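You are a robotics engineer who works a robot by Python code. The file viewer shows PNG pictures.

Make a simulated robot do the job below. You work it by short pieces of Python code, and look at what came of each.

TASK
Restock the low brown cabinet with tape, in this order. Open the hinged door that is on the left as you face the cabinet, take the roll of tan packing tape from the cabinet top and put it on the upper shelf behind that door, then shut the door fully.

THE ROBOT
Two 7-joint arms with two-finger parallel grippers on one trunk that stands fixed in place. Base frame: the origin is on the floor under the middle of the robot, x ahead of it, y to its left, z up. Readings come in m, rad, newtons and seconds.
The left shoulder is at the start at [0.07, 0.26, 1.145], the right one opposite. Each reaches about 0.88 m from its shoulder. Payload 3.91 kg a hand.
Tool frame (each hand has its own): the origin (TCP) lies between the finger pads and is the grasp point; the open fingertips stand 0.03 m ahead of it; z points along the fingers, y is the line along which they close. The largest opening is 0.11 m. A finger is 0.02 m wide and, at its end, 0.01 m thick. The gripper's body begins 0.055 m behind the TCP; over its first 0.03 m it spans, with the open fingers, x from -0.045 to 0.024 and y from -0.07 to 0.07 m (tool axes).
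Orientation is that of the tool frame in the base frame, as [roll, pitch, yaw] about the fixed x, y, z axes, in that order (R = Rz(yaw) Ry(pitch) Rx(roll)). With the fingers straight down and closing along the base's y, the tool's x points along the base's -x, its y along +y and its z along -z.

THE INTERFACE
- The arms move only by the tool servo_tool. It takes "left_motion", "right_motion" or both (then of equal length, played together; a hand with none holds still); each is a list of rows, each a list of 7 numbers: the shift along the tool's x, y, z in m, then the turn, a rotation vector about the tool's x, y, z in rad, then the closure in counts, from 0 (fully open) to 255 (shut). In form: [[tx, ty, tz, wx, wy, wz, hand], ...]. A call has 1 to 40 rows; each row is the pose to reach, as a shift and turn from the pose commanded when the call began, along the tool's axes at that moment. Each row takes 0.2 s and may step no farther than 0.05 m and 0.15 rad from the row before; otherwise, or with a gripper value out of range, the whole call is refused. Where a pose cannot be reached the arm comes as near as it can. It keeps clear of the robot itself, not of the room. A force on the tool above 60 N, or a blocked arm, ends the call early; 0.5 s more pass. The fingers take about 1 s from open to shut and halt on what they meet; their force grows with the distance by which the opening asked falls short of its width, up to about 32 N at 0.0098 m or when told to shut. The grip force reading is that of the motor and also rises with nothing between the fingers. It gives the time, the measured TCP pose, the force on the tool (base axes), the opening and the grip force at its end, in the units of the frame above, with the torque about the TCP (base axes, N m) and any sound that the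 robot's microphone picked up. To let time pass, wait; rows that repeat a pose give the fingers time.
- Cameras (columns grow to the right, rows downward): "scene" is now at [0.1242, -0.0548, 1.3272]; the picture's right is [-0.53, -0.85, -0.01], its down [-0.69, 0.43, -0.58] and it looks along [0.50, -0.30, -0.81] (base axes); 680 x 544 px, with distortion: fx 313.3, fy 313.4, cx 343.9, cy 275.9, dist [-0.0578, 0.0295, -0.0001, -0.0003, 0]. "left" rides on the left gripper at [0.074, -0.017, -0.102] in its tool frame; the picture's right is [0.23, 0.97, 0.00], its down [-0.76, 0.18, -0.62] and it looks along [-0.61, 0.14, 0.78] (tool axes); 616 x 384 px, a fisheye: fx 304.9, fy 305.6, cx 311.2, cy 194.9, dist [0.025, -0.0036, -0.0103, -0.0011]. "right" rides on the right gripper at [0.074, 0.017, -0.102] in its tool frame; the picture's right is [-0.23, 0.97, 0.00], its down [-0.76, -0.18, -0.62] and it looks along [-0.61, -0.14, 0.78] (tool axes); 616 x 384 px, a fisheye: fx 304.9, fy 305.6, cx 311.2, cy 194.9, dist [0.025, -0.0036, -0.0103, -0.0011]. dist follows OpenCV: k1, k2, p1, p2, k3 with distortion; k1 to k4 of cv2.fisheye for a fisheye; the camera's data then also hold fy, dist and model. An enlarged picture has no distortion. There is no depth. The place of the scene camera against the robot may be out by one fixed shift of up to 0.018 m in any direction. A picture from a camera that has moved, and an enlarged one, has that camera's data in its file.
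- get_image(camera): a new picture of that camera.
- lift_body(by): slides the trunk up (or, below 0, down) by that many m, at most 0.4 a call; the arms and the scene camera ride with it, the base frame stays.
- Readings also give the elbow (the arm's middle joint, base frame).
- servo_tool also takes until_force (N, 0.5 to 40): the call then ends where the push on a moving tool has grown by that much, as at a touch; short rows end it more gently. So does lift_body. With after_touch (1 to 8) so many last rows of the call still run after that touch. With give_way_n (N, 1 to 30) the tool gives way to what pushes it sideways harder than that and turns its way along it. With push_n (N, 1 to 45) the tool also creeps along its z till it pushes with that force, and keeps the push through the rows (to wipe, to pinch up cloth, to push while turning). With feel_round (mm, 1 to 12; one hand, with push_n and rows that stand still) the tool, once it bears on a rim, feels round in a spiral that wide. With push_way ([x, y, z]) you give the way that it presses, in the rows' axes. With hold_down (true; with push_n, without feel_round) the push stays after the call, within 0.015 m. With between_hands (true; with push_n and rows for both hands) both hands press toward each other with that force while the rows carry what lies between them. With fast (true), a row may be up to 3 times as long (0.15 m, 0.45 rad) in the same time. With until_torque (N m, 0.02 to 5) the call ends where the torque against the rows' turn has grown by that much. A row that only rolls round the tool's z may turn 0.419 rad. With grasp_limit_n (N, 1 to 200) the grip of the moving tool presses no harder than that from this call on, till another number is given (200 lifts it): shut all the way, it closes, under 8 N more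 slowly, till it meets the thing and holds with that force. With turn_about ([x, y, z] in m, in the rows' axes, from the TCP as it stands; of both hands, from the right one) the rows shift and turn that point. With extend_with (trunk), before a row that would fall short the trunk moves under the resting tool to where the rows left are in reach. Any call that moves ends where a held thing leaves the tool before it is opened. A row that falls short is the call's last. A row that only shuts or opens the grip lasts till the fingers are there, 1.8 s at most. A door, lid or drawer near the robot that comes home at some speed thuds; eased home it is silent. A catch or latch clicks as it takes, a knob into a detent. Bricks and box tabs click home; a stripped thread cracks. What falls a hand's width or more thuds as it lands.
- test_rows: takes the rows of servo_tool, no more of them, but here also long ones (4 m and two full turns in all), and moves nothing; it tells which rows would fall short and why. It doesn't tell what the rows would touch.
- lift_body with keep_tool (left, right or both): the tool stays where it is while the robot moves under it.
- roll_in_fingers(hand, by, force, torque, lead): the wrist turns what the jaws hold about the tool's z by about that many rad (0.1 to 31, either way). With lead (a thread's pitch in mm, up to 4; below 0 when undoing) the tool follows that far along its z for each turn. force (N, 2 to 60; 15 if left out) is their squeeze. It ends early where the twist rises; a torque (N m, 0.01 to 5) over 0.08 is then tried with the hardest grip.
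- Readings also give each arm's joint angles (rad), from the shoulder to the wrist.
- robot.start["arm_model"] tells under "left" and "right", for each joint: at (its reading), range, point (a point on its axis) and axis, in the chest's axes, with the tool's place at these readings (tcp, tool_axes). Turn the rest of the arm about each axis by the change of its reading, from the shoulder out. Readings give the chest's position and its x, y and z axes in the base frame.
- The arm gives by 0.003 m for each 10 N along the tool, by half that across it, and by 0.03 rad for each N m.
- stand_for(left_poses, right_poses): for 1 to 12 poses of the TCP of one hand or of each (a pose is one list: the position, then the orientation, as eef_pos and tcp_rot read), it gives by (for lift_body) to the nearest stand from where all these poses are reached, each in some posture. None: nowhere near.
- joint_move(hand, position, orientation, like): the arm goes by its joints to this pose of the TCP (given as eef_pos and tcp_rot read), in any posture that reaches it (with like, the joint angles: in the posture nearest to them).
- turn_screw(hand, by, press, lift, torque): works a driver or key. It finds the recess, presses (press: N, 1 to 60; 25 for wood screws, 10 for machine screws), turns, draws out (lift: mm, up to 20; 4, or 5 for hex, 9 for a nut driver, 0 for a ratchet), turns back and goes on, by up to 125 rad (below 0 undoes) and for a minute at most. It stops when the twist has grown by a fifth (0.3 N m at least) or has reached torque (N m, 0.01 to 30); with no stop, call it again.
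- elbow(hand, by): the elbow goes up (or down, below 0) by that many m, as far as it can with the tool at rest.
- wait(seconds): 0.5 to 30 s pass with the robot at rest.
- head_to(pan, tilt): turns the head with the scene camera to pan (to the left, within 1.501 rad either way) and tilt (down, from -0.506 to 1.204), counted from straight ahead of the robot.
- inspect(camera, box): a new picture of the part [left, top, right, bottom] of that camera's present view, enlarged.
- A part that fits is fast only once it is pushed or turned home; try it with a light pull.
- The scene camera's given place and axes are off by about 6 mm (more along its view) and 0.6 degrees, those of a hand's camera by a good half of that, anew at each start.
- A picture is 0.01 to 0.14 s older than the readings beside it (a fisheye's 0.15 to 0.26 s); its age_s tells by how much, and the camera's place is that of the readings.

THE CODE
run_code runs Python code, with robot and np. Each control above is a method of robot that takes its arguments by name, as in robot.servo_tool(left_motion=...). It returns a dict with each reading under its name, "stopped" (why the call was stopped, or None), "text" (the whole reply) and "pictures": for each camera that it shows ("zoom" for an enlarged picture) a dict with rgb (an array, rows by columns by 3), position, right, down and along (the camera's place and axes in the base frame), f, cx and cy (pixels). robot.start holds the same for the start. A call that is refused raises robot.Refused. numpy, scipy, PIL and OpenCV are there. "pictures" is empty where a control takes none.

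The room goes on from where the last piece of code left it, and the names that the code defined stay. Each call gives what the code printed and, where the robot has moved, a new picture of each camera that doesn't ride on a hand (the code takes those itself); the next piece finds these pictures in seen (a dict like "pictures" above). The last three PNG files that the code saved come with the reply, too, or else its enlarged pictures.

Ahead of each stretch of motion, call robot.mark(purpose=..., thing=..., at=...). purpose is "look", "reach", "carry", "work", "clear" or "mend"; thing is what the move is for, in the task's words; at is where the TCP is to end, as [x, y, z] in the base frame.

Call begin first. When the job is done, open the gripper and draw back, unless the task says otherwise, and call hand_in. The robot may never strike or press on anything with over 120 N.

Request:
begin()

```text
The code runs in /workdir/runs/start0.
time: 0.0
left_eef_pos: [0.5226, -0.0711, 1.065]
left_tcp_rot: [3.14, 0.001, -3.141]
left_force: [-0.7, 0.6, -0.3]
left_torque: [0.0, 0.01, 0.04]
left_grip_width: 0.11
left_gripper_force: 0.0
left_joint angles: [2.328, -0.278, -2.243, 1.325, -0.812, 0.906, -3.0]
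left_elbow: [0.3455, 0.1327, 1.3773]
right_eef_pos: [0.3503, -0.528, 1.105]
right_tcp_rot: [3.14, 0.0, -3.139]
right_force: [-0.3, -1.0, 0.5]
right_torque: [0.01, -0.03, -0.01]
right_grip_width: 0.1099
right_gripper_force: 0.2
right_joint angles: [-0.007, 2.29, 0.072, 2.012, -1.267, 0.658, 2.145]
right_elbow: [0.1056, -0.543, 1.3966]
trunk travel left (down, up): [-0.655, 0.285]
chest position: [-0.0008, -0.0081, 1.1468]
chest axes: [[1.0, 0.0004, -0.0001], [-0.0004, 1.0, 0.0068], [0.0001, -0.0068, 1.0]]
head pan, tilt: [-0.553, 0.942]
at 0 s; pictures: scene
```

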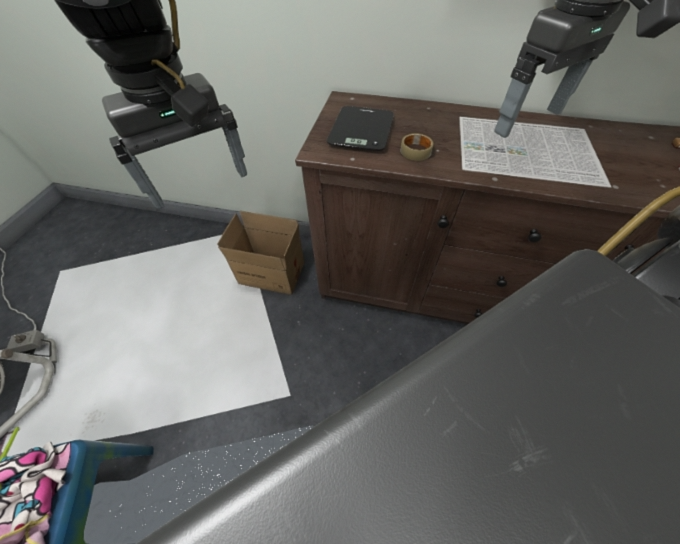

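```python
import json
s=robot.start
for k,v in s.items():
    if k not in('pictures','text'): print(k,v)
for k,p in s['pictures'].items():
    print(k,{a:b for a,b in p.items() if a!='rgb'})
from PIL import Image
r=robot.inspect(camera='scene',box=[280,70,560,340])
z=r['pictures']['zoom']; print({a:b for a,b in z.items() if a!='rgb'}, z['rgb'].shape)
Image.fromarray(z['rgb']).save('a.png')
L=robot.get_image(camera='left')['pictures']['left']; Rr=robot.get_image(camera='right')['pictures']['right']
Image.fromarray(L['rgb']).save('b.png');Image.fromarray(Rr['rgb']).save('c.png')
print({a:b for a,b in L.items() if a!='rgb'});print({a:b for a,b in Rr.items() if a!='rgb'})
```

```text
stopped None
time 0.0
left_eef_pos [0.5226, -0.0711, 1.065]
left_tcp_rot [3.14, 0.001, -3.141]
left_force [-0.7, 0.6, -0.3]
left_torque [0.0, 0.01, 0.04]
left_grip_width 0.11
left_gripper_force 0.0
left_joint angles [2.328, -0.278, -2.243, 1.325, -0.812, 0.906, -3.0]
left_elbow [0.3455, 0.1327, 1.3773]
right_eef_pos [0.3503, -0.528, 1.105]
right_tcp_rot [3.14, 0.0, -3.139]
right_force [-0.3, -1.0, 0.5]
right_torque [0.01, -0.03, -0.01]
right_grip_width 0.1099
right_gripper_force 0.2
right_joint angles [-0.007, 2.29, 0.072, 2.012, -1.267, 0.658, 2.145]
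right_elbow [0.1056, -0.543, 1.3966]
trunk travel left (down, up) [-0.655, 0.285]
chest position [-0.0008, -0.0081, 1.1468]
chest axes [[1.0, 0.0004, -0.0001], [-0.0004, 1.0, 0.0068], [0.0001, -0.0068, 1.0]]
head pan, tilt [-0.553, 0.942]
arm_model {'left': {'at': [2.32897, -0.27768, -2.24327, 1.32418, -0.8114, 0.90652, -3.00022], 'range': [[-1.15192, 2.96706], [-0.40143, 2.56563], [-2.56563, 2.56563], [0.03491, 2.51327], [-1.46608, 1.46608], [-2.00713, 2.00713], [-3.00197, 3.00197]], 'point': [[0.0699, 0.1956, -0.002], [0.0699, 0.2679, -0.0025], [0.1492, 0.2373, 0.0728], [0.3426, 0.1424, 0.23], [0.4624, -0.0454, 0.1582], [0.5228, -0.0546, 0.1105], [0.5228, -0.0553, 0.0555]], 'axis': [[0.0, -1.0, 0.0068], [-0.6877, 0.005, 0.726], [-0.6982, 0.2697, -0.6632], [0.662, 0.5959, -0.4546], [-0.6105, 0.0769, -0.7882], [0.1404, 0.99, -0.0122], [0.0002, 0.0123, 0.9999]], 'slides': [False, False, False, False, False, False, False], 'tcp': [0.5228, -0.0569, -0.0795], 'tool_axes': [[-1.0, -0.0004, 0.0002], [-0.0004, 0.9999, -0.0123], [-0.0002, -0.0123, -0.9999]]}, 'right': {'at': [-0.0075, 2.28952, 0.07208, 2.01219, -1.26711, 0.65764, 2.14553], 'range': [[-1.15192, 2.96706], [-0.40143, 2.56563], [-2.56563, 2.56563], [0.03491, 2.51327], [-1.46608, 1.46608], [-2.00713, 2.00713], [-3.00197, 3.00197]], 'point': [[0.0699, -0.18, 0.0005], [0.0699, -0.2523, 0.001], [0.0705, -0.3373, 0.0764], [0.1027, -0.534, 0.2535], [0.325, -0.4701, 0.2167], [0.3507, -0.5107, 0.1559], [0.3507, -0.5114, 0.1009]], 'axis': [[0.0, -1.0, 0.0068], [-1.0, 0.0001, 0.0075], [0.0049, -0.7482, 0.6635], [-0.0663, 0.6618, 0.7467], [0.4308, -0.6561, 0.6197], [0.839, 0.5441, -0.0072], [-0.0002, -0.0129, -0.9999]], 'slides': [False, False, False, False, False, False, False], 'tcp': [0.3507, -0.5131, -0.0341], 'tool_axes':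 [[-1.0, -0.0005, 0.0002], [-0.0005, 0.9999, -0.0129], [-0.0002, -0.0129, -0.9999]]}}
scene {'position': array([ 0.1242, -0.0548,  1.3272]), 'right': array([-0.5251, -0.851 , -0.0058]), 'down': array([-0.6889,  0.429 , -0.5843]), 'along': array([ 0.4997, -0.3029, -0.8115]), 'f': 313.3, 'cx': 343.9, 'cy': 275.9, 'fy': 313.4, 'dist': array([-0.0578,  0.0295, -0.0001, -0.0003,  0.    ]), 'model': 'radial', 'age_s': 0.019}
right {'position': array([ 0.278 , -0.5106,  1.2077]), 'right': array([2.254e-01, 9.743e-01, 5.000e-04]), 'down': array([ 0.7624, -0.1766,  0.6225]), 'along': array([ 0.6066, -0.1399, -0.7826]), 'f': 304.9, 'cx': 311.2, 'cy': 194.9, 'fy': 305.6, 'dist': array([ 0.025 , -0.0036, -0.0103, -0.0011]), 'model': 'fisheye', 'age_s': 0.19}
left {'position': array([ 0.4504, -0.0898,  1.1683]), 'right': array([-2.273e-01,  9.739e-01,  9.000e-04]), 'down': array([0.7613, 0.1772, 0.6238]), 'along': array([ 0.6073,  0.1425, -0.7816]), 'f': 304.9, 'cx': 311.2, 'cy': 194.9, 'fy': 305.6, 'dist': array([ 0.025 , -0.0036, -0.0103, -0.0011]), 'model': 'fisheye', 'age_s': 0.17}
{'position': array([ 0.1242, -0.0548,  1.3272]), 'right': array([-0.5251, -0.851 , -0.0058]), 'down': array([-0.6889,  0.429 , -0.5843]), 'along': array([ 0.4997, -0.3029, -0.8115]), 'f': 615.8, 'cx': 185.4, 'cy': 416.2, 'age_s': 0.019} (545, 680, 3)
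{'position': array([ 0.4504, -0.0898,  1.1683]), 'right': array([-2.273e-01,  9.739e-01,  9.000e-04]), 'down': array([0.7613, 0.1772, 0.6238]), 'along': array([ 0.6073,  0.1425, -0.7816]), 'f': 304.9, 'cx': 311.2, 'cy': 194.9, 'fy': 305.6, 'dist': array([ 0.025 , -0.0036, -0.0103, -0.0011]), 'model': 'fisheye', 'age_s': 0.17}
{'position': array([ 0.278 , -0.5106,  1.2077]), 'right': array([2.254e-01, 9.743e-01, 5.000e-04]), 'down': array([ 0.7624, -0.1766,  0.6225]), 'along': array([ 0.6066, -0.1399, -0.7826]), 'f': 304.9, 'cx': 311.2, 'cy': 194.9, 'fy': 305.6, 'dist': array([ 0.025 , -0.0036, -0.0103, -0.0011]), 'model': 'fisheye', 'age_s': 0.19}
at 0 s; pictures: a.png, b.png, c.png
```

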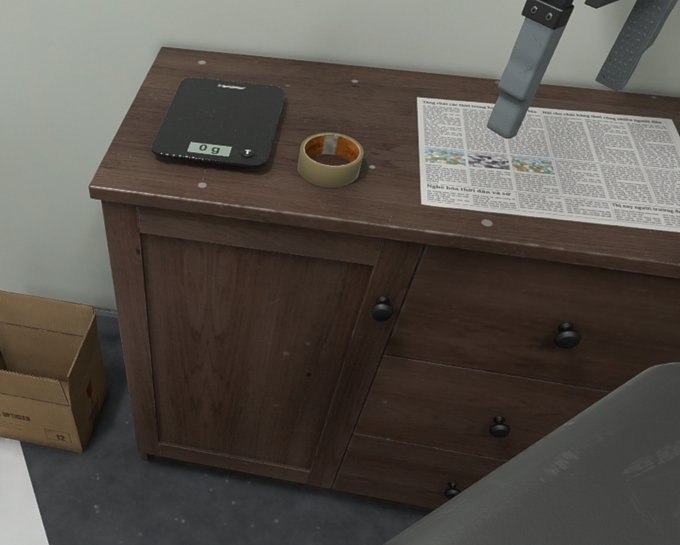

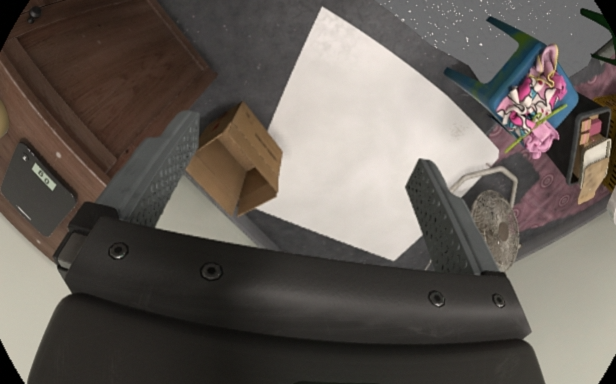

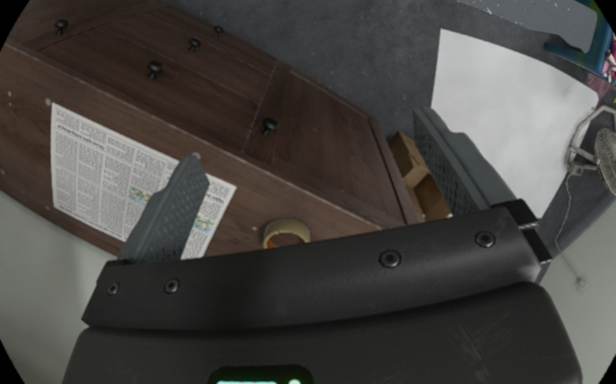

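```python
import cv2
from scipy.spatial.transform import Rotation as Rot
from PIL import Image, ImageDraw
def ray(p,u,v):
    f=p['f'];fy=p.get('fy',f)
    K=np.array([[f,0,p['cx']],[0,fy,p['cy']],[0,0,1.]])
    pt=np.array([[[u,v]]],float)
    m=p.get('model')
    if m=='fisheye': n=cv2.fisheye.undistortPoints(pt,K,np.array(p['dist'],float).reshape(4,1))[0,0]
    elif m=='radial': n=cv2.undistortPointsIter(pt,K,np.array(p['dist'],float),None,None,(cv2.TERM_CRITERIA_COUNT|cv2.TERM_CRITERIA_EPS,100,1e-10))[0,0]
    else: n=np.array([(u-p['cx'])/f,(v-p['cy'])/fy])
    d=n[0]*np.array(p['right'])+n[1]*np.array(p['down'])+np.array(p['along'])
    return np.array(p['position'],float),d/np.linalg.norm(d)
def proj(p,X):
    X=np.atleast_2d(np.array(X,float))-p['position']
    c=np.stack([X@p['right'],X@p['down'],X@p['along']],1)
    f=p['f'];fy=p.get('fy',f)
    K=np.array([[f,0,p['cx']],[0,fy,p['cy']],[0,0,1.]])
    m=p.get('model')
    if m=='fisheye':
        r=np.hypot(c[:,0],c[:,1]);th=np.arctan2(r,c[:,2]);k=p['dist']
        td=th*(1+k[0]*th**2+k[1]*th**4+k[2]*th**6+k[3]*th**8)
        return np.stack([f*td*c[:,0]/r+p['cx'],fy*td*c[:,1]/r+p['cy']],1)
    d=np.array(p['dist'],float) if m=='radial' else np.zeros(5)
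    return cv2.projectPoints(c,np.zeros(3),np.zeros(3),K,d)[0][:,0]
def tri(*obs):
    A=np.zeros((3,3));b=np.zeros(3);rs=[]
    for p,u,v in obs:
        o,d=ray(p,u,v);M=np.eye(3)-np.outer(d,d);A+=M;b+=M@o;rs.append((o,M))
    X=np.linalg.solve(A,b)
    return X.round(4),[round(float(np.linalg.norm(M@(X-o))),4) for o,M in rs]
def onz(p,u,v,z):
    o,d=ray(p,u,v);return (o+d*(z-o[2])/d[2]).round(4)
def onplane(p,u,v,P,n):
    o,d=ray(p,u,v);return (o+d*((np.array(P)-o)@n)/(d@n)).round(4)
def zoom(cam,box,name=None):
    z=robot.inspect(camera=cam,box=box)['pictures']['zoom']
    if name: Image.fromarray(z['rgb']).save(name)
    return z
S0=s['pictures']['scene'];L0=L;R0=Rr;Z0=z
zs=zoom('scene',[390,120,490,240],'a.png')
zr=zoom('right',[220,90,380,250],'b.png')
zl=zoom('left',[0,0,160,150],'c.png')
for q in (zs,zr,zl): print(q['rgb'].shape,q['f'])
```

```text
(545, 680, 3) 1386.0
(616, 616, 3) 1103.9
(616, 616, 3) 310.4
at 0 s; pictures: a.png, b.png, c.png
```

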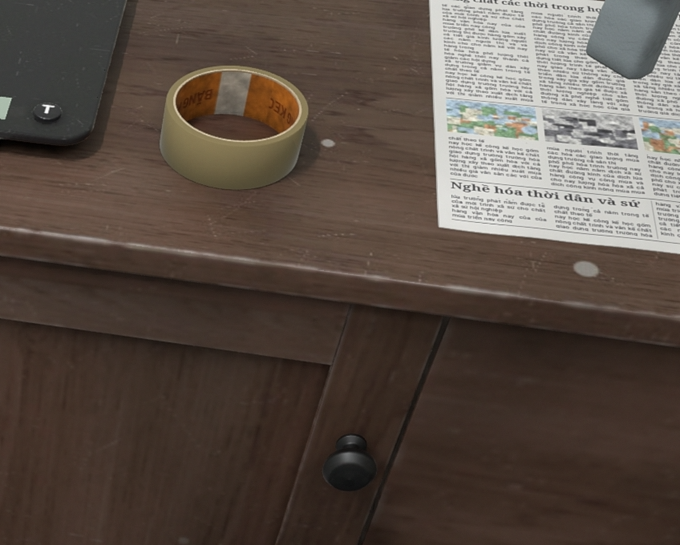

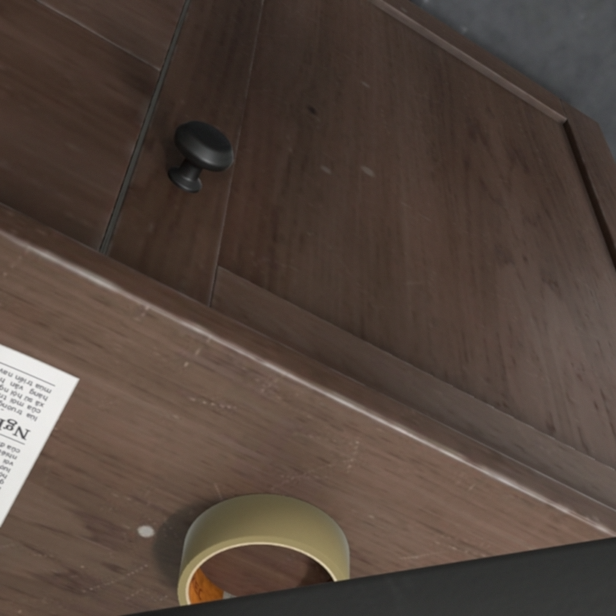

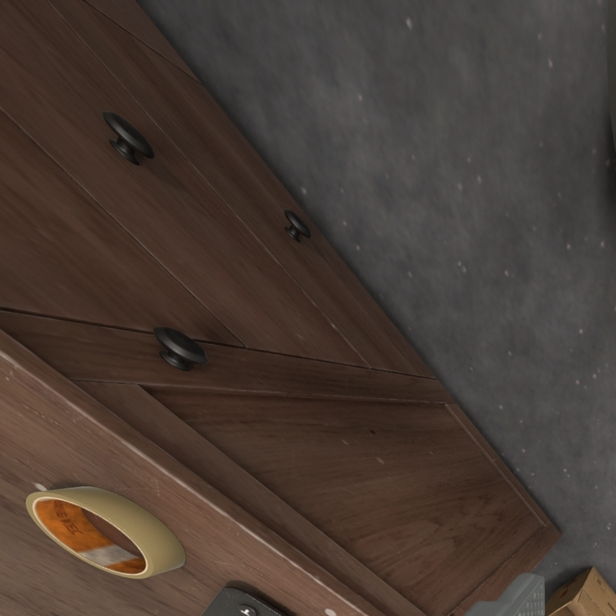

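```python
print('knob cap',tri((zs,349,469),(zr,204,145),(zl,180,345)))
print('knob base',tri((zs,352,443),(zr,186,177),(zl,177,361)))
print('frame corner',tri((zs,331,365),(zr,218,266),(zl,140,385)))
print('dot',tri((zs,328,143),(zr,146,532),(zl,40,486)))
print('paper corner',tri((zs,439,227),(zr,79,379)))
print('panel bot left',tri((Z0,158,443),(zr,567,121),(zl,548,526)))
print('panel bot right',tri((Z0,309,471),(zl,447,403)))
z1=zoom('scene',[280,130,400,230],'a.png')
z2=zoom('right',[330,100,460,230],'b.png')
z3=zoom('left',[20,30,230,240],'c.png')
```

```text
knob cap (array([ 0.5152, -0.6378,  0.6764]), [0.0156, 0.0116, 0.0069])
knob base (array([ 0.5313, -0.6534,  0.6759]), [0.0166, 0.0119, 0.0082])
frame corner (array([ 0.5536, -0.6373,  0.7341]), [0.0159, 0.0106, 0.0076])
dot (array([ 0.6528, -0.6997,  0.8118]), [0.0171, 0.0106, 0.0075])
paper corner (array([ 0.5514, -0.6938,  0.8196]), [0.013, 0.013])
panel bot left (array([ 0.7972, -0.3961,  0.1477]), [0.0193, 0.0122, 0.0142])
panel bot right (array([ 0.5385, -0.5892,  0.2451]), [0.0096, 0.0096])
at 0 s; pictures: a.png, b.png, c.png
```

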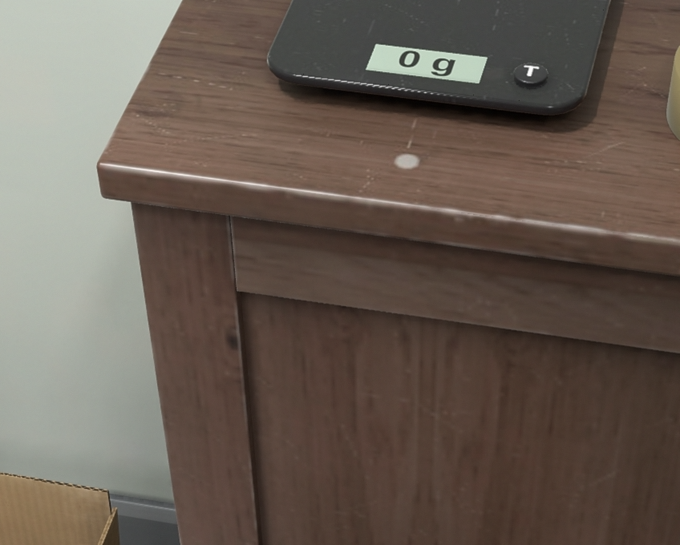

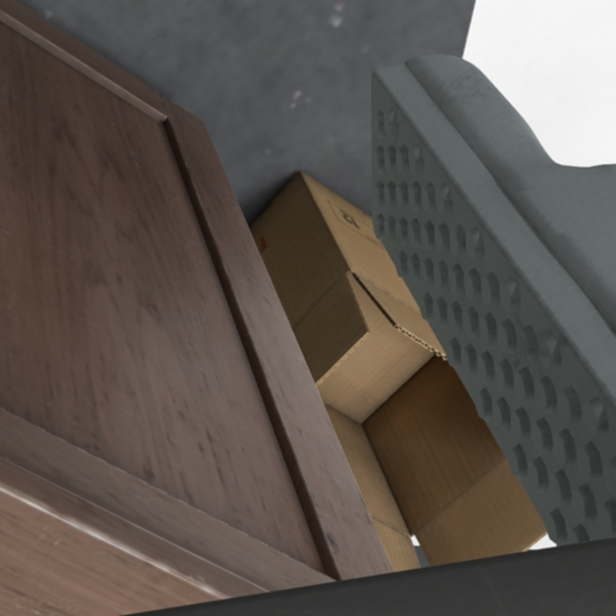

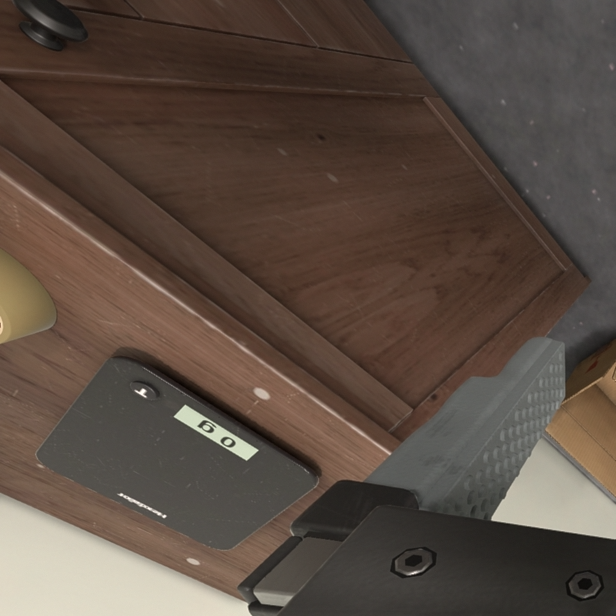

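```python
obs={
'cap':[('s',zs,349,469),('r',zr,204,145),('l',zl,180,345)],
'base':[('s',zs,352,443),('r',zr,186,177),('l',zl,177,361)],
'ftr':[('s',zs,331,365),('r',zr,218,266),('l',zl,140,385)],
'dot':[('s',zs,328,143),('r',zr,146,532),('l',zl,40,486)],
'paper':[('s',zs,439,227),('r',zr,79,379)],
'pbl':[('s',Z0,158,443),('r',z2,166,121),('l',z3,566,270)],
'ftl':[('s',z1,237,291),('l',z3,413,408)],
'dot2':[('s',z1,406,161),('l',z3,261,394)],
'T':[('s',z1,531,72),('l',z3,143,392)],
'knot':[('s',z1,233,340),('l',z3,434,398)],
'doorbl':[('s',Z0,140,453),('r',z2,203,123),('l',z3,590,280)],
'dspot':[('s',Z0,286,353),('r',zr,367,171),('l',z3,333,177)],
'dot3':[('s',Z0,202,62),('l',z3,193,561)],
'sheet1':[('s',S0,290,396),('r',R0,441,29),('l',L0,323,7)],
'sheet2':[('s',S0,60,271),('l',L0,394,261)],
'paper2':[('s',S0,611,186),('r',R0,52,103)],
'dk1':[('s',Z0,567,339),('l',zl,128,135),('r',R0,154,67)],
}
from scipy.optimize import least_squares
def adj(p,c):
    q=dict(p);Rm=Rot.from_rotvec(c[3:]).as_matrix()
    q['position']=np.array(p['position'])+c[:3]
    for k in('right','down','along'): q[k]=Rm@np.array(p[k])
    return q
names=list(obs)
X0=np.array([tri(*[o[1:] for o in obs[n]])[0] for n in names])
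def res(x):
    C={'s':x[0:6],'r':x[6:12],'l':x[12:18]};X=x[18:].reshape(-1,3);out=[]
    for n,P in zip(names,X):
        for c,p,u,v in obs[n]:
            e=proj(adj(p,C[c]),P)[0]-[u,v]; out+=list(e/(1.5 if 'model' not in p else 1.0))
    out+=list(C['s'][:3]/0.012)+list(C['s'][3:]/0.008)
    for c in 'rl': out+=list(C[c][:3]/0.003)+list(C[c][3:]/0.005)
    return np.array(out)
sol=least_squares(res,np.r_[np.zeros(18),X0.ravel()],loss='soft_l1')
print(sol.x[:18].reshape(3,6).round(4)); print(np.abs(sol.fun).round(1))
PT=dict(zip(names,sol.x[18:].reshape(-1,3)))
for n in names: print(n,PT[n].round(4))
CS,CR,CL=sol.x[:6],sol.x[6:12],sol.x[12:18]
```

```text
[[-0.0106 -0.0003 -0.0011  0.0131  0.0076 -0.011 ]
 [ 0.003  -0.0003  0.0018  0.0008  0.0012 -0.001 ]
 [-0.0019  0.0003 -0.0017 -0.0018 -0.0069  0.0008]]
[ 1.1  0.   0.3  0.5  0.9  0.5  0.6  1.7  0.2  1.2  0.4  0.8  0.1  0.1
  0.1  0.1  0.1  0.1  0.2  0.3  0.1  0.2  0.2  0.   0.3  0.4  0.1  0.4
  0.9  0.2  0.1  0.1  0.2  0.2  0.   0.1  0.2  0.1  0.1  0.2  0.3  0.3
  0.   0.3  0.2  0.4  0.   0.1  0.1  0.1  0.3  0.5  0.   0.7  0.5  1.6
  0.4  0.4  0.1  0.2  0.1  0.1  0.   0.   0.   0.   0.7  0.   0.1  0.1
  0.3  0.2  0.2  0.2  0.2  0.4  0.1  0.   0.1  0.1 14.4 63.5 16.3  1.7
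  0.5 15.7  0.9  0.   0.1  1.6  1.   1.4  1.   0.1  0.6  0.2  0.2  0.2
  0.6  0.1  0.6  0.4  1.4  0.2]
cap [ 0.5144 -0.6463  0.6589]
base [ 0.5312 -0.6625  0.6577]
ftr [ 0.5533 -0.6449  0.7201]
dot [ 0.652  -0.7066  0.8019]
paper [ 0.5508 -0.7031  0.802 ]
pbl [ 0.8053 -0.4024  0.1161]
ftl [ 0.7937 -0.3953  0.727 ]
dot2 [ 0.749  -0.4766  0.8035]
T [ 0.7562 -0.5593  0.8211]
knot [ 0.8047 -0.3955  0.6851]
doorbl [ 0.8375 -0.3636  0.067 ]
dspot [ 0.6293 -0.5808  0.4933]
dot3 [ 1.0491 -0.673   0.8005]
sheet1 [ 0.5203 -0.0306 -0.0137]
sheet2 [1.7317 0.7263 0.0316]
paper2 [ 0.2912 -0.9806  0.8031]
dk1 [ 0.3166 -1.0588  0.239 ]
at 0 s; pictures: none, as the robot has not moved
```

```python
obs['dk1']=[('s',Z0,567,339),('r',R0,154,67)]
names=list(obs)
X0=np.array([tri(*[o[1:] for o in obs[n]])[0] for n in names])
def res2(x):
    o=list(res(x));P=dict(zip(names,x[18:].reshape(-1,3)))
    zs_=[P[k][2] for k in('dot','paper','dot2','dot3','paper2')]
    o+=list((np.array(zs_)-np.mean(zs_))/0.001)
    o+=[(P['ftr'][2]-P['ftl'][2])/0.001,P['sheet1'][2]/0.003,P['sheet2'][2]/0.003]
    return np.array(o)
sol=least_squares(res2,np.r_[np.zeros(18),X0.ravel()],loss='soft_l1')
print(sol.x[:18].reshape(3,6).round(4)); print(np.abs(sol.fun).round(1))
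PT=dict(zip(names,sol.x[18:].reshape(-1,3)))
for n in names: print(n,PT[n].round(4))
CS,CR,CL=sol.x[:6],sol.x[6:12],sol.x[12:18]
ZT=PT['dot'][2]
a=onz(adj(z1,CS),99,163,ZT);b=onz(adj(zs,CS),670,317,ZT);c=onz(adj(Z0,CS),162,47,ZT)
print('top corner',a,'edge',b,'back corner',c,np.degrees(np.arctan2(*(a-b)[[1,0]])),np.degrees(np.arctan2(*(c-a)[[1,0]])),np.linalg.norm(c-a))
zt=zoom('scene',[392,125,444,169],'a.png')
ztl=zoom('left',[0,80,40,150],'b.png')
ztr=zoom('right',[255,205,320,260],'c.png')
```

```text
[[-0.0104 -0.0023 -0.0042  0.0098  0.0078 -0.0091]
 [ 0.0021 -0.      0.0011  0.001   0.0009  0.0031]
 [-0.0013  0.0001 -0.0007 -0.0026 -0.0038 -0.0028]]
[0.9 0.1 0.3 0.4 0.5 0.2 0.8 2.  0.2 0.9 0.6 0.5 0.3 0.  0.  0.2 0.4 0.2
 0.2 0.2 0.1 0.1 0.1 0.1 0.3 0.3 0.1 0.3 0.5 0.3 0.1 0.  0.  0.3 0.2 0.1
 0.3 0.5 0.  0.4 0.3 0.6 0.  0.4 0.3 0.5 0.  0.  0.  0.  0.6 0.5 0.1 0.8
 0.7 1.6 0.1 0.5 0.1 0.1 0.2 0.2 0.  0.2 0.  0.1 0.2 0.2 0.2 0.3 0.1 0.1
 0.1 0.2 0.  0.3 0.5 0.2 0.5 0.  0.1 0.  0.1 0.1 0.9 0.2 0.3 1.2 1.  1.1
 0.7 0.  0.4 0.2 0.2 0.6 0.4 0.  0.2 0.5 0.8 0.6 0.  0.  0.1 0.  0.  0.1
 0.  0. ]
cap [ 0.5115 -0.6434  0.6643]
base [ 0.5281 -0.6594  0.663 ]
ftr [ 0.5501 -0.6419  0.7248]
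dot [ 0.6477 -0.7024  0.8061]
paper [ 0.5477 -0.6994  0.8061]
pbl [ 0.7974 -0.4013  0.1298]
ftl [ 0.7941 -0.398   0.7249]
dot2 [ 0.7448 -0.4756  0.806 ]
T [ 0.7516 -0.5573  0.824 ]
knot [ 0.8018 -0.3964  0.6864]
doorbl [ 0.8284 -0.363   0.0826]
dspot [ 0.625  -0.5782  0.5004]
dot3 [ 1.0372 -0.6664  0.8061]
sheet1 [ 5.158e-01 -3.420e-02 -1.000e-04]
sheet2 [1.7624 0.7392 0.    ]
paper2 [ 0.2919 -0.9768  0.8061]
dk1 [ 0.3314 -0.8329  0.6589]
top corner [ 0.8285 -0.3427  0.8061] edge [ 0.4176 -0.7491  0.8061] back corner [ 1.1228 -0.6375  0.8061] 44.68453639734836 -45.048629914916674 0.4165567548366008
at 0 s; pictures: a.png, b.png, c.png
```

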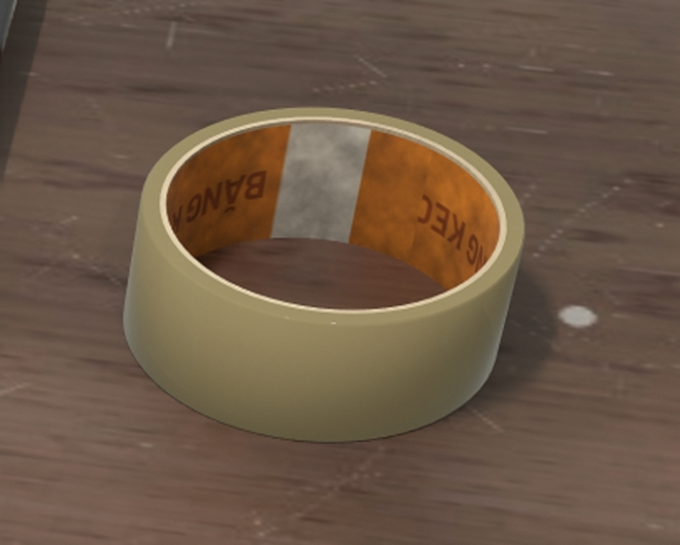

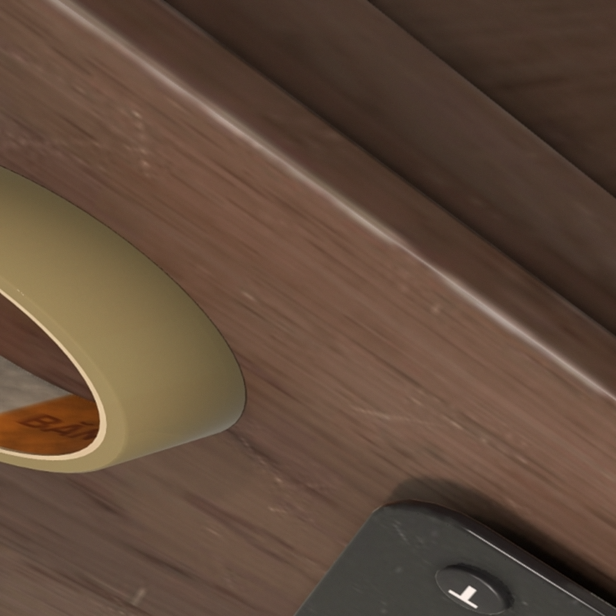

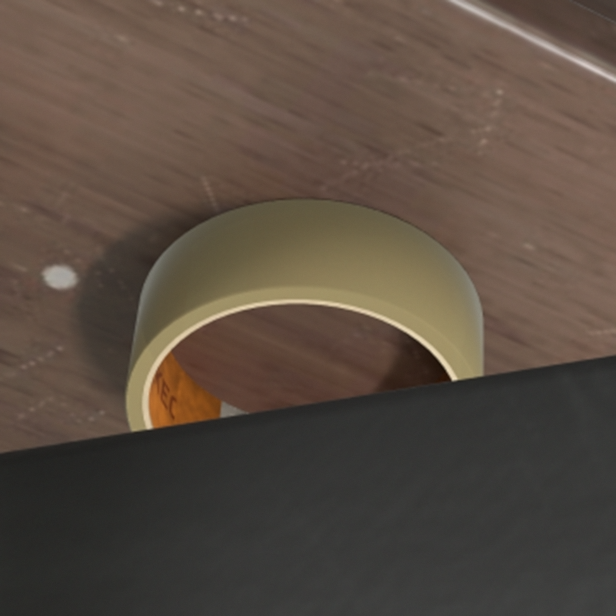

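```python
O=np.array([0.8285,-0.3427,0]);ang=np.radians(-45.05)
Nn=np.array([np.cos(ang),np.sin(ang),0]);U=np.array([Nn[1],-Nn[0],0]);Zv=np.array([0,0,1.])
def C(u,n,z): return O+u*U+n*Nn+z*Zv
def cab(P): P=np.array(P)-O;return np.array([P@U,P@Nn,P[2]]).round(4)
print(U,Nn)
for n in names: print(n,cab(PT[n]))
q=adj(zt,CS)
top_out=[(139,205),(200,131),(320,107),(440,133),(524,222),(480,293),(335,325),(220,298)]
top_in=[(167,205),(320,123),(499,225),(340,309),(230,285),(450,290)]
bot=[(124,325),(200,411),(325,442),(430,422),(492,375)]
def rs(x):
    cx,cy,ro,ri,h=x;o=[]
    for pts,zz,r in((top_out,ZT+h,ro),(top_in,ZT+h,ri),(bot,ZT,ro)):
        for u,v in pts:
            oo,d=ray(q,u,v);P=oo+d*(zz-oo[2])/d[2];o.append(np.hypot(P[0]-cx,P[1]-cy)-r)
    return np.array(o)*1000
t=least_squares(rs,[0.67,-0.64,0.045,0.038,0.045]);print(t.x,t.fun.round(1),cab([*t.x[:2],ZT]))
TAPE=np.array([*t.x[:2],ZT])
nf=cab(PT['base'])[1]
P0=C(0,0.02,0)
for nm,p,u,v in [('door top left',z1,132,203),('door left low',z1,177,543),('door right top',zs,444,318),('door right low',zs,362,540),('door bot right',Z0,332,487),('door bl',Z0,140,453),('knobL',zs,323,466),('knobR',zs,376,468)]:
    print(nm,cab(onplane(adj(p,CS),u,v,P0 if 'knob' not in nm else C(0,-0.008,0),Nn)))
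print('underside',cab(onplane(adj(z1,CS),102,198,O,Nn)))
for u,v in[(291,293),(238,283),(304,258)]: print('box floor',onz(adj(S0,CS),u,v,0),cab(onz(adj(S0,CS),u,v,0)))
print('box top',tri((adj(Z0,CS),68,378),(adj(z2,CR),349,272)))
zk=zoom('right',[252,108,288,144],'a.png')
zk2=zoom('left',[18,0,54,32],'b.png')
zb=zoom('scene',[200,190,350,310],'c.png')
```

```text
[-0.70772358 -0.70648944  0.        ] [ 0.70648944 -0.70772358  0.        ]
cap [ 0.4368 -0.0111  0.6643]
base [0.4364 0.0119 0.663 ]
ftr [0.4084 0.015  0.7248]
dot [0.3821 0.1268 0.8061]
paper [0.4507 0.0541 0.8061]
pbl [0.0634 0.0195 0.1298]
ftl [0.0634 0.0149 0.7249]
dot2 [0.1532 0.0349 0.806 ]
T [0.206  0.0976 0.824 ]
knot [0.0568 0.0191 0.6864]
doorbl [0.0144 0.0143 0.0826]
dspot [0.3104 0.0229 0.5004]
dot3 [0.081  0.3766 0.8061]
sheet1 [ 3.300e-03 -4.392e-01 -1.000e-04]
sheet2 [-1.4253 -0.1059  0.    ]
paper2 [0.8277 0.0696 0.8061]
dk1 [ 0.6981 -0.0043  0.6589]
[ 0.67825482 -0.64634277  0.04341655  0.03747683  0.02897688] [ 0.2 -0.4  0.5  0.4 -0.2 -0.8  0.   0.3 -0.2 -0.3  0.  -0.2  0.7  0.
 -0.3 -0.3  0.5 -0.3  0.5] [0.3209 0.1087 0.8061]
door top left [0.0068 0.0199 0.7694]
door left low [0.0047 0.02   0.507 ]
door right top [0.4655 0.0201 0.7679]
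door right low [0.4675 0.02   0.5683]
door bot right [0.4673 0.02   0.0819]
door bl [0.0143 0.02   0.07  ]
knobL [ 0.4199 -0.008   0.6604]
knobR [ 0.4529 -0.008   0.6657]
underside [-0.0014 -0.      0.7852]
box floor [ 0.9609 -0.2633  0.    ] [-0.1498  0.0373  0.    ]
box floor [ 1.1621 -0.0597  0.    ] [-0.436   0.0354  0.    ]
box floor [ 1.1225 -0.4228  0.    ] [-0.1515  0.2644  0.    ]
box top (array([ 0.9087, -0.2765,  0.3046]), [0.0268, 0.0268])
at 0 s; pictures: a.png, b.png, c.png
```

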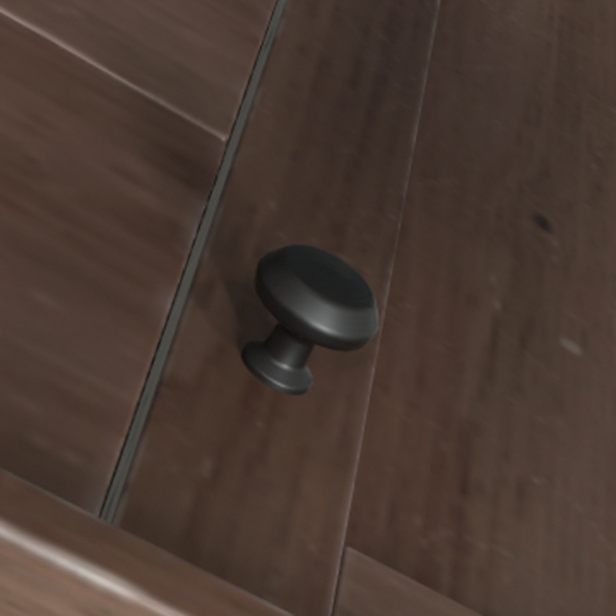

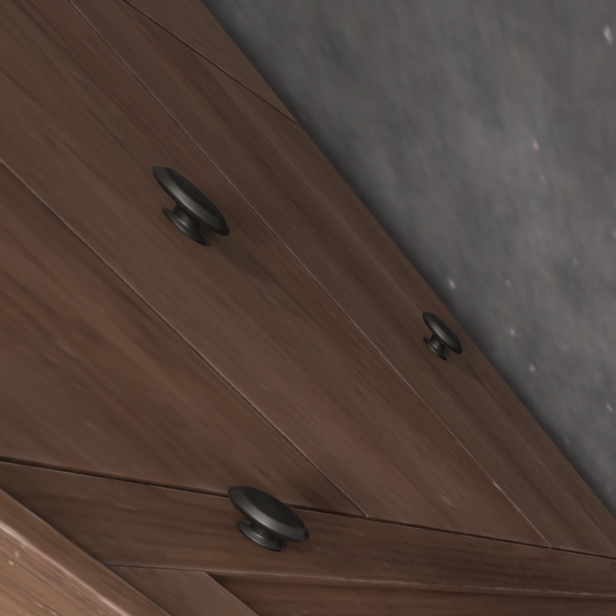

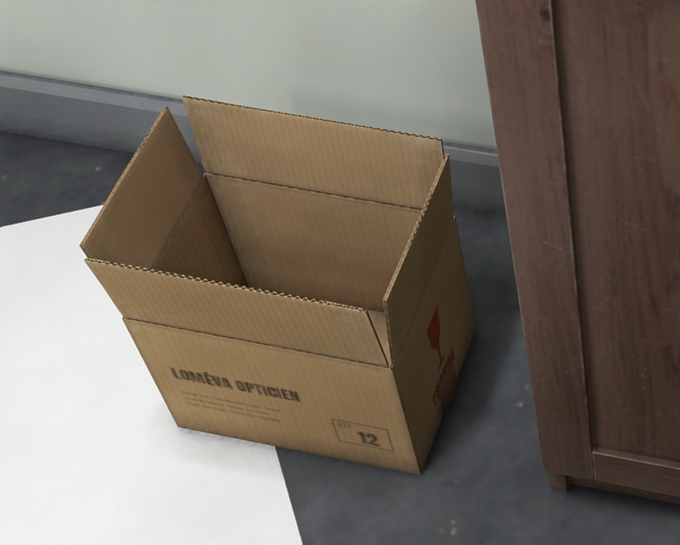

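```python
AM=s['arm_model']
CH0=np.array(s['chest position']);CA=np.array(s['chest axes']).T
def fk(hand,q,ch=CH0,ca=None):
    ca=CA if ca is None else ca
    m=AM[hand];Rm=np.eye(3);t=np.zeros(3);pts=[]
    for i in range(7):
        p=np.array(m['point'][i]);a=np.array(m['axis'][i]);a=a/np.linalg.norm(a)
        pts.append(Rm@p+t)
        Ri=Rot.from_rotvec(a*(q[i]-m['at'][i])).as_matrix()
        t=Rm@(p-Ri@p)+t;Rm=Rm@Ri
    tcp=Rm@np.array(m['tcp'])+t;Rt=Rm@np.array(m['tool_axes']).T
    return ca@tcp+ch,ca@Rt,np.array(pts)@ca.T+ch
qR=np.array(s['right_joint angles']);qL=np.array(s['left_joint angles'])
print(fk('right',qR));print(fk('left',qL)[0])
def ik(hand,P,Rt,q0,ch=CH0,w=0.02):
    rg=np.array(AM[hand]['range']);mid=rg.mean(1);hw=(rg[:,1]-rg[:,0])/2
    def f(q):
        p,Rm,_=fk(hand,q,ch)
        return np.r_[(p-P)*10,Rot.from_matrix(Rm@Rt.T).as_rotvec()*3,w*(q-q0),0.03*((q-mid)/hw)**6]
    r=least_squares(f,np.clip(q0,rg[:,0]+1e-4,rg[:,1]-1e-4),bounds=(rg[:,0],rg[:,1]),max_nfev=60)
    return r.x,np.linalg.norm(r.fun[:3])/10,np.linalg.norm(r.fun[3:6])/3
def ori(head,pitch,roll=0):
    h,p=np.radians([head,pitch])
    z=np.array([np.cos(h)*np.cos(p),np.sin(h)*np.cos(p),-np.sin(p)])
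    x=np.array([np.cos(h)*np.sin(p),np.sin(h)*np.sin(p),np.cos(p)])
    return np.stack([x,np.cross(z,x),z],1)@Rot.from_rotvec([0,0,np.radians(roll)]).as_matrix()
print(ori(0,90,180).round(2))
print('chair foot',onz(adj(S0,CS),152,451,0),onz(adj(L0,CL),446,73,0))
zc=zoom('left',[430,0,616,210],'a.png')
zc2=zoom('scene',[0,380,200,544],'b.png')
```

```text
(array([ 0.35012809, -0.52082002,  1.10945533]), array([[-9.99999366e-01, -1.30313417e-03,  1.45767750e-04],
       [-1.30595786e-03,  9.99986347e-01, -6.21891559e-03],
       [-1.41400627e-04, -6.21923688e-03, -9.99987006e-01]]), array([[ 0.06917205, -0.18807544,  1.14606901],
       [ 0.06920102, -0.26037884,  1.14607737],
       [ 0.06980542, -0.34585541,  1.22094064],
       [ 0.10201474, -0.54366397,  1.39680906],
       [ 0.32431834, -0.47948445,  1.36051687],
       [ 0.35006243, -0.51968958,  1.29947151],
       [ 0.35008144, -0.52002208,  1.24446679]]))
[ 0.52168706 -0.06422986  1.06618205]
[[-1. -0.  0.]
 [-0.  1.  0.]
 [-0. -0. -1.]]
chair foot [0.6121 0.5056 0.    ] [0.6224 0.5091 0.    ]
at 0 s; pictures: a.png, b.png
```

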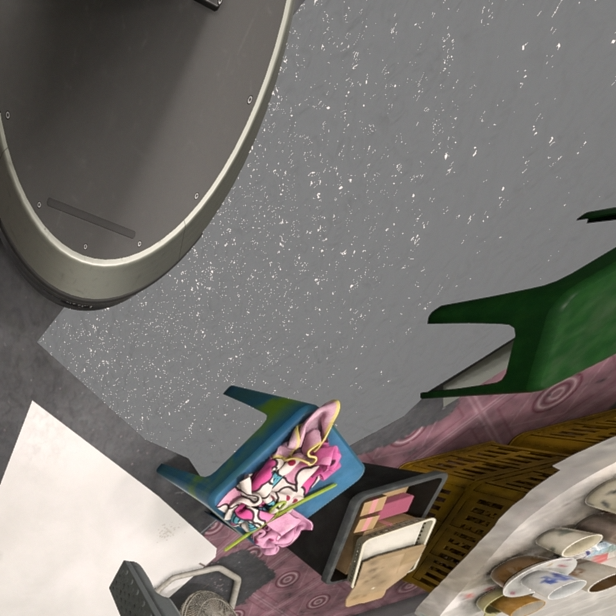

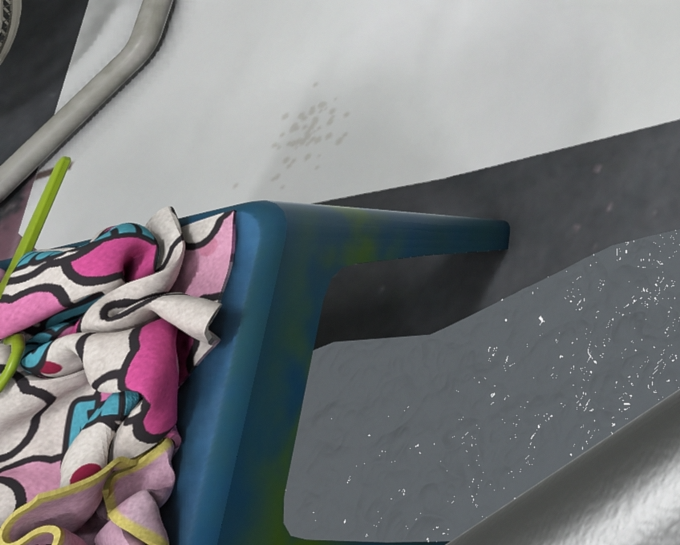

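```python
HU,HN=0.010,0.020
H=C(HU,HN,0)
for zz in(0.05,0.2,0.35):
    P=[onz(adj(zc,CL),u,v,zz) for u,v in[(0,255),(30,290),(80,309),(150,292),(215,235),(270,120)]]
    print(zz,np.array(P)[:,:2].round(2).tolist(),[round(float(np.linalg.norm((p-H)[:2])),2) for p in P])
KN=C(0.4366,-0.005,0.6635)
def door(P,a):
    Rz=Rot.from_rotvec([0,0,-np.radians(a)]).as_matrix();return H+Rz@(np.array(P)-H)
print(door(KN,80),cab(door(KN,80)))
def dist_door(P,a):
    c=cab(door(P,-a));lo=np.array([0.005,0.015,0.08]);hi=np.array([0.467,0.035,0.785])
    return np.linalg.norm(np.maximum(0,np.maximum(lo-c,c-hi)))
CH0=np.array(s['chest position'])+[0,-0.007,0]
def evalpath(pitch,roll,rel0,rel1,dz,A=80):
    q=qR.copy();ch=CH0+[0,0,dz];out=[]
    for a in np.linspace(0,A,5):
        Rt=ori(-45-a+rel0+(rel1-rel0)*a/A,pitch,roll);P=door(KN,a)-0.018*Rt[:,2]
        for k in range(3 if a==0 else 1): q,e,er=ik('right',P,Rt,q,ch)
        _,_,pts=fk('right',q,ch)
        d=min(dist_door(pts[3]+(pts[4]-pts[3])*t,a) for t in np.linspace(0,1,8))
        print('  ',a,q.round(2),round(e,3),round(er,2),'fore',round(d,3),'elbow',pts[3].round(2))
for cfg in[(20,90,0,40,0),(20,-90,0,40,-0.15),(30,0,0,20,-0.15),(50,180,0,15,0),(50,180,0,15,-0.2),(0,-90,0,45,-0.25)]:
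    print(cfg);evalpath(*cfg)
```

```text
0.05 [[0.23, -0.2], [0.27, -0.11], [0.28, 0.04], [0.2, 0.22], [0.08, 0.33], [-0.09, 0.34]] [0.63, 0.62, 0.69, 0.86, 1.03, 1.16]
0.2 [[0.26, -0.18], [0.3, -0.1], [0.3, 0.02], [0.24, 0.17], [0.13, 0.27], [-0.02, 0.28]] [0.6, 0.6, 0.66, 0.81, 0.95, 1.07]
0.35 [[0.29, -0.17], [0.32, -0.1], [0.32, 0.0], [0.27, 0.13], [0.18, 0.21], [0.06, 0.22]] [0.58, 0.58, 0.63, 0.75, 0.88, 0.98]
[ 0.50067323 -0.09846052  0.6635    ] [ 0.0595 -0.4045  0.6635]
(20, 90, 0, 40, 0)
   0.0 [-1.15  2.06 -0.02  1.85  0.13 -1.    1.03] 0.135 0.23 fore 0.287 elbow [ 0.24 -0.6   1.19]
   20.0 [-1.15  2.05  0.01  2.18 -0.02 -1.31  1.21] 0.154 0.31 fore 0.242 elbow [ 0.24 -0.6   1.19]
   40.0 [-1.15  2.11 -0.04  2.43  0.17 -1.49  1.19] 0.218 0.48 fore 0.256 elbow [ 0.26 -0.59  1.2 ]
   60.0 [-1.15  2.56 -0.14  2.51  0.35 -1.42  1.53] 0.275 0.82 fore 0.307 elbow [ 0.37 -0.48  1.25]
   80.0 [-1.15  2.57  0.    2.51  0.37 -1.41  1.53] 0.351 1.08 fore 0.396 elbow [ 0.37 -0.47  1.25]
(20, -90, 0, 40, -0.15)
   0.0 [-0.07  0.66  0.01  1.81  0.58 -0.91  2.06] 0.0 0.0 fore 0.279 elbow [ 0.08 -0.5   0.7 ]
   20.0 [-0.01 -0.02  0.11  2.16  1.12 -0.66  1.01] 0.0 0.0 fore 0.287 elbow [ 0.1  -0.26  0.62]
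   40.0 [-0.02 -0.37 -0.18  2.17  1.38 -0.13  0.84] 0.0 0.0 fore 0.282 elbow [ 0.09 -0.12  0.64]
   60.0 [-0.04 -0.4  -0.42  1.9   1.47  0.09  1.16] 0.056 0.24 fore 0.224 elbow [ 0.08 -0.11  0.65]
   80.0 [ 0.12 -0.4  -0.48  1.56  1.47  0.03  1.41] 0.127 0.54 fore 0.16 elbow [ 0.14 -0.11  0.66]
(30, 0, 0, 20, -0.15)
   0.0 [-1.15  2.23  0.07  1.85 -0.28 -1.05 -0.12] 0.003 0.01 fore 0.21 elbow [ 0.3  -0.56  1.06]
   20.0 [-1.15  2.57  0.21  2.21 -1.21 -0.85  1.11] 0.052 0.17 fore 0.205 elbow [ 0.37 -0.47  1.1 ]
   40.0 [-1.15  2.57  0.61  2.33 -1.47 -0.39  1.41] 0.109 0.38 fore 0.188 elbow [ 0.38 -0.46  1.11]
   60.0 [-1.15  2.57  0.89  2.28 -1.47 -0.03  1.58] 0.177 0.6 fore 0.205 elbow [ 0.38 -0.45  1.11]
   80.0 [-1.15  2.57  1.07  2.16 -1.44  0.21  1.74] 0.262 0.77 fore 0.271 elbow [ 0.38 -0.45  1.12]
(50, 180, 0, 15, 0)
   0.0 [ 0.27  1.04 -0.57  1.43 -0.48 -0.85  1.87] 0.0 0.0 fore 0.196 elbow [ 0.15 -0.59  0.95]
   20.0 [-0.01  0.77 -0.29  1.85 -0.42 -1.5   1.91] 0.0 0.0 fore 0.153 elbow [ 0.1  -0.52  0.87]
   40.0 [ 0.17  0.56 -0.64  1.92 -0.25 -2.    2.18] 0.0 0.0 fore 0.108 elbow [ 0.15 -0.45  0.82]
   60.0 [ 0.4   0.26 -0.92  1.54 -0.   -2.01  2.36] 0.05 0.11 fore 0.048 elbow [ 0.23 -0.34  0.81]
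   80.0 [ 0.81 -0.4  -1.18  0.31  1.14 -2.01  1.57] 0.002 0.0 fore 0.11 elbow [ 0.32 -0.09  0.92]
(50, 180, 0, 15, -0.2)
   0.0 [-0.91  1.97  0.41  1.8  -0.8  -0.56  2.83] 0.0 0.0 fore 0.201 elbow [ 0.21 -0.61  1.02]
   20.0 [-1.15  1.7   0.79  2.17 -1.   -0.84  3.  ] 0.066 0.28 fore 0.134 elbow [ 0.14 -0.64  0.95]
   40.0 [-1.15  2.31  0.11  2.51  1.47 -2.01  1.74] 0.127 0.31 fore 0.104 elbow [ 0.32 -0.55  1.02]
   60.0 [-1.15  2.57  0.16  2.51  1.47 -2.01  2.14] 0.2 0.68 fore 0.135 elbow [ 0.37 -0.47  1.05]
   80.0 [-1.15  2.57  0.32  2.51  1.47 -2.01  2.32] 0.286 0.96 fore 0.258 elbow [ 0.38 -0.47  1.05]
(0, -90, 0, 45, -0.25)
   0.0 [ 0.    0.39  0.27  1.92  0.55 -0.58  1.67] 0.0 0.0 fore 0.293 elbow [ 0.1  -0.42  0.55]
   20.0 [-0.04 -0.03  0.12  2.28  0.93 -0.42  1.04] 0.0 0.0 fore 0.297 elbow [ 0.09 -0.26  0.52]
   40.0 [-0.05 -0.29 -0.34  2.29  1.27  0.1   0.76] 0.0 0.0 fore 0.293 elbow [ 0.08 -0.15  0.53]
   60.0 [ 0.02 -0.4  -0.58  1.98  1.47  0.42  0.91] 0.032 0.14 fore 0.249 elbow [ 0.1  -0.1   0.55]
   80.0 [ 0.15 -0.4  -0.62  1.7   1.47  0.42  1.02] 0.107 0.45 fore 0.184 elbow [ 0.14 -0.1   0.56]
at 0 s; pictures: none, as the robot has not moved
```

```python
import time
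def fkb(hand,Q,ch):
    m=AM[hand];N=len(Q);Rm=np.tile(np.eye(3),(N,1,1));t=np.zeros((N,3));pts=[];axs=[]
    for i in range(7):
        p=np.array(m['point'][i]);a=np.array(m['axis'][i]);a=a/np.linalg.norm(a)
        pts.append(Rm@p+t);axs.append(Rm@a)
        K=np.array([[0,-a[2],a[1]],[a[2],0,-a[0]],[-a[1],a[0],0]]);th=(Q[:,i]-m['at'][i])[:,None,None]
        Ri=np.eye(3)+np.sin(th)*K+(1-np.cos(th))*(K@K)
        t=np.einsum('nij,nj->ni',Rm,p-Ri@p)+t;Rm=Rm@Ri
    tcp=Rm@np.array(m['tcp'])+t;Rt=Rm@np.array(m['tool_axes']).T
    return tcp@CA.T+ch,CA@Rt,np.stack(pts,1)@CA.T+ch,np.stack(axs,1)@CA.T
def ikb(hand,P,Rt,Q,ch,it=80,mg=0.06):
    rg=np.array(AM[hand]['range']);lo=rg[:,0]+mg;hi=rg[:,1]-mg;Q=np.clip(Q,lo,hi)
    for k in range(it):
        p,Rm,pts,ax=fkb(hand,Q,ch)
        e=np.c_[P-p,0.3*Rot.from_matrix(Rt@Rm.transpose(0,2,1)).as_rotvec()]
        J=np.concatenate([np.cross(ax,p[:,None]-pts),0.3*ax],2).transpose(0,2,1)
        for rep in range(2):
            dq=np.einsum('nji,nj->ni',J,np.linalg.solve(J@J.transpose(0,2,1)+2e-4*np.eye(6),e[...,None])[...,0])
            blk=((Q<=lo)&(dq<0))|((Q>=hi)&(dq>0));J=J*(~blk)[:,None,:]
        dq*=np.minimum(1,0.4/np.abs(dq).max(1,keepdims=True).clip(1e-9))
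        Q=np.clip(Q+dq,lo,hi)
    return Q,np.linalg.norm(e,axis=1),pts
rg=np.array(AM['right']['range']);rng=np.random.default_rng(0)
t0=time.time()
pitches=[0,15,30,45,60,75];rels=[0,15,30,45,60,75,90]
for dz in(0,-0.15,-0.3):
  for a in(55,75):
    Ps=[];Rs=[]
    for p in pitches:
        for rel in rels:
            for k in range(8):
                Rt=ori(-45-a+rel,p,[0,90,180,-90][k%4]);Ps.append(door(KN,a)-0.018*Rt[:,2]);Rs.append(Rt)
    Q0=rng.uniform(rg[:,0],rg[:,1],(len(Ps),7))*0.5+0.5*np.array([0.3,0.3,0,1.5,0,0,0])
    Q,e,pts=ikb('right',np.array(Ps),np.array(Rs),Q0,CH0+[0,0,dz])
    print('dz',dz,'a',a);print((e.reshape(6,7,8).min(2)*1000).round().astype(int))
print(time.time()-t0)
```

```text
dz 0 a 55
[[ 35  75  57   0   0   0   0]
 [104  57  46   0   0   0   0]
 [ 59  89  45   0   0   0   0]
 [  3  15  26  12   0   0   0]
 [  0   0   0   0   0   0   0]
 [  0   0   0   0   0   0   0]]
dz 0 a 75
[[139 152 115  50  76  32   0]
 [102  90 213  76  29  29   0]
 [ 29  28  36 101  82  26   0]
 [  6  35  25  30  21   0   0]
 [  0   0   0   0   0   0   0]
 [  0   0   0   0   0   0   0]]
dz -0.15 a 55
[[166 108  48   0   0   0   0]
 [171 126  68  12   0   0   0]
 [ 46  45  97  50  12   0   9]
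 [206   0   0  11  33   7  19]
 [  0 136 111  75   2   3   7]
 [  0  36   0   0   0   0   0]]
dz -0.15 a 75
[[291 169 152 138  93  29   0]
 [132 142 139 168 108  49   0]
 [125 121 152 130  85  78  33]
 [112  33  27  23  18  12  51]
 [  0   0   0   0   0   0   0]
 [  0   0   0   0 102   0   0]]
dz -0.3 a 55
[[149 103  55   9   5  34  54]
 [ 69  62  66  64  43  67  89]
 [241 202   0  13  81  82 101]
 [  0   0  62   6  42  65  93]
 [212   0  92   0  20  35  51]
 [  0   0   0   0   0   0   2]]
dz -0.3 a 75
[[237 211 208 156 103  51   4]
 [228 149 145 202 126  96  56]
 [215  89  91 238  62  50  40]
 [211  38  20  10   0 161   0]
 [  0   0   0   0   0   0   0]
 [  0   0 147   0   0   0   0]]
2.0574686527252197
at 0 s; pictures: none, as the robot has not moved
```

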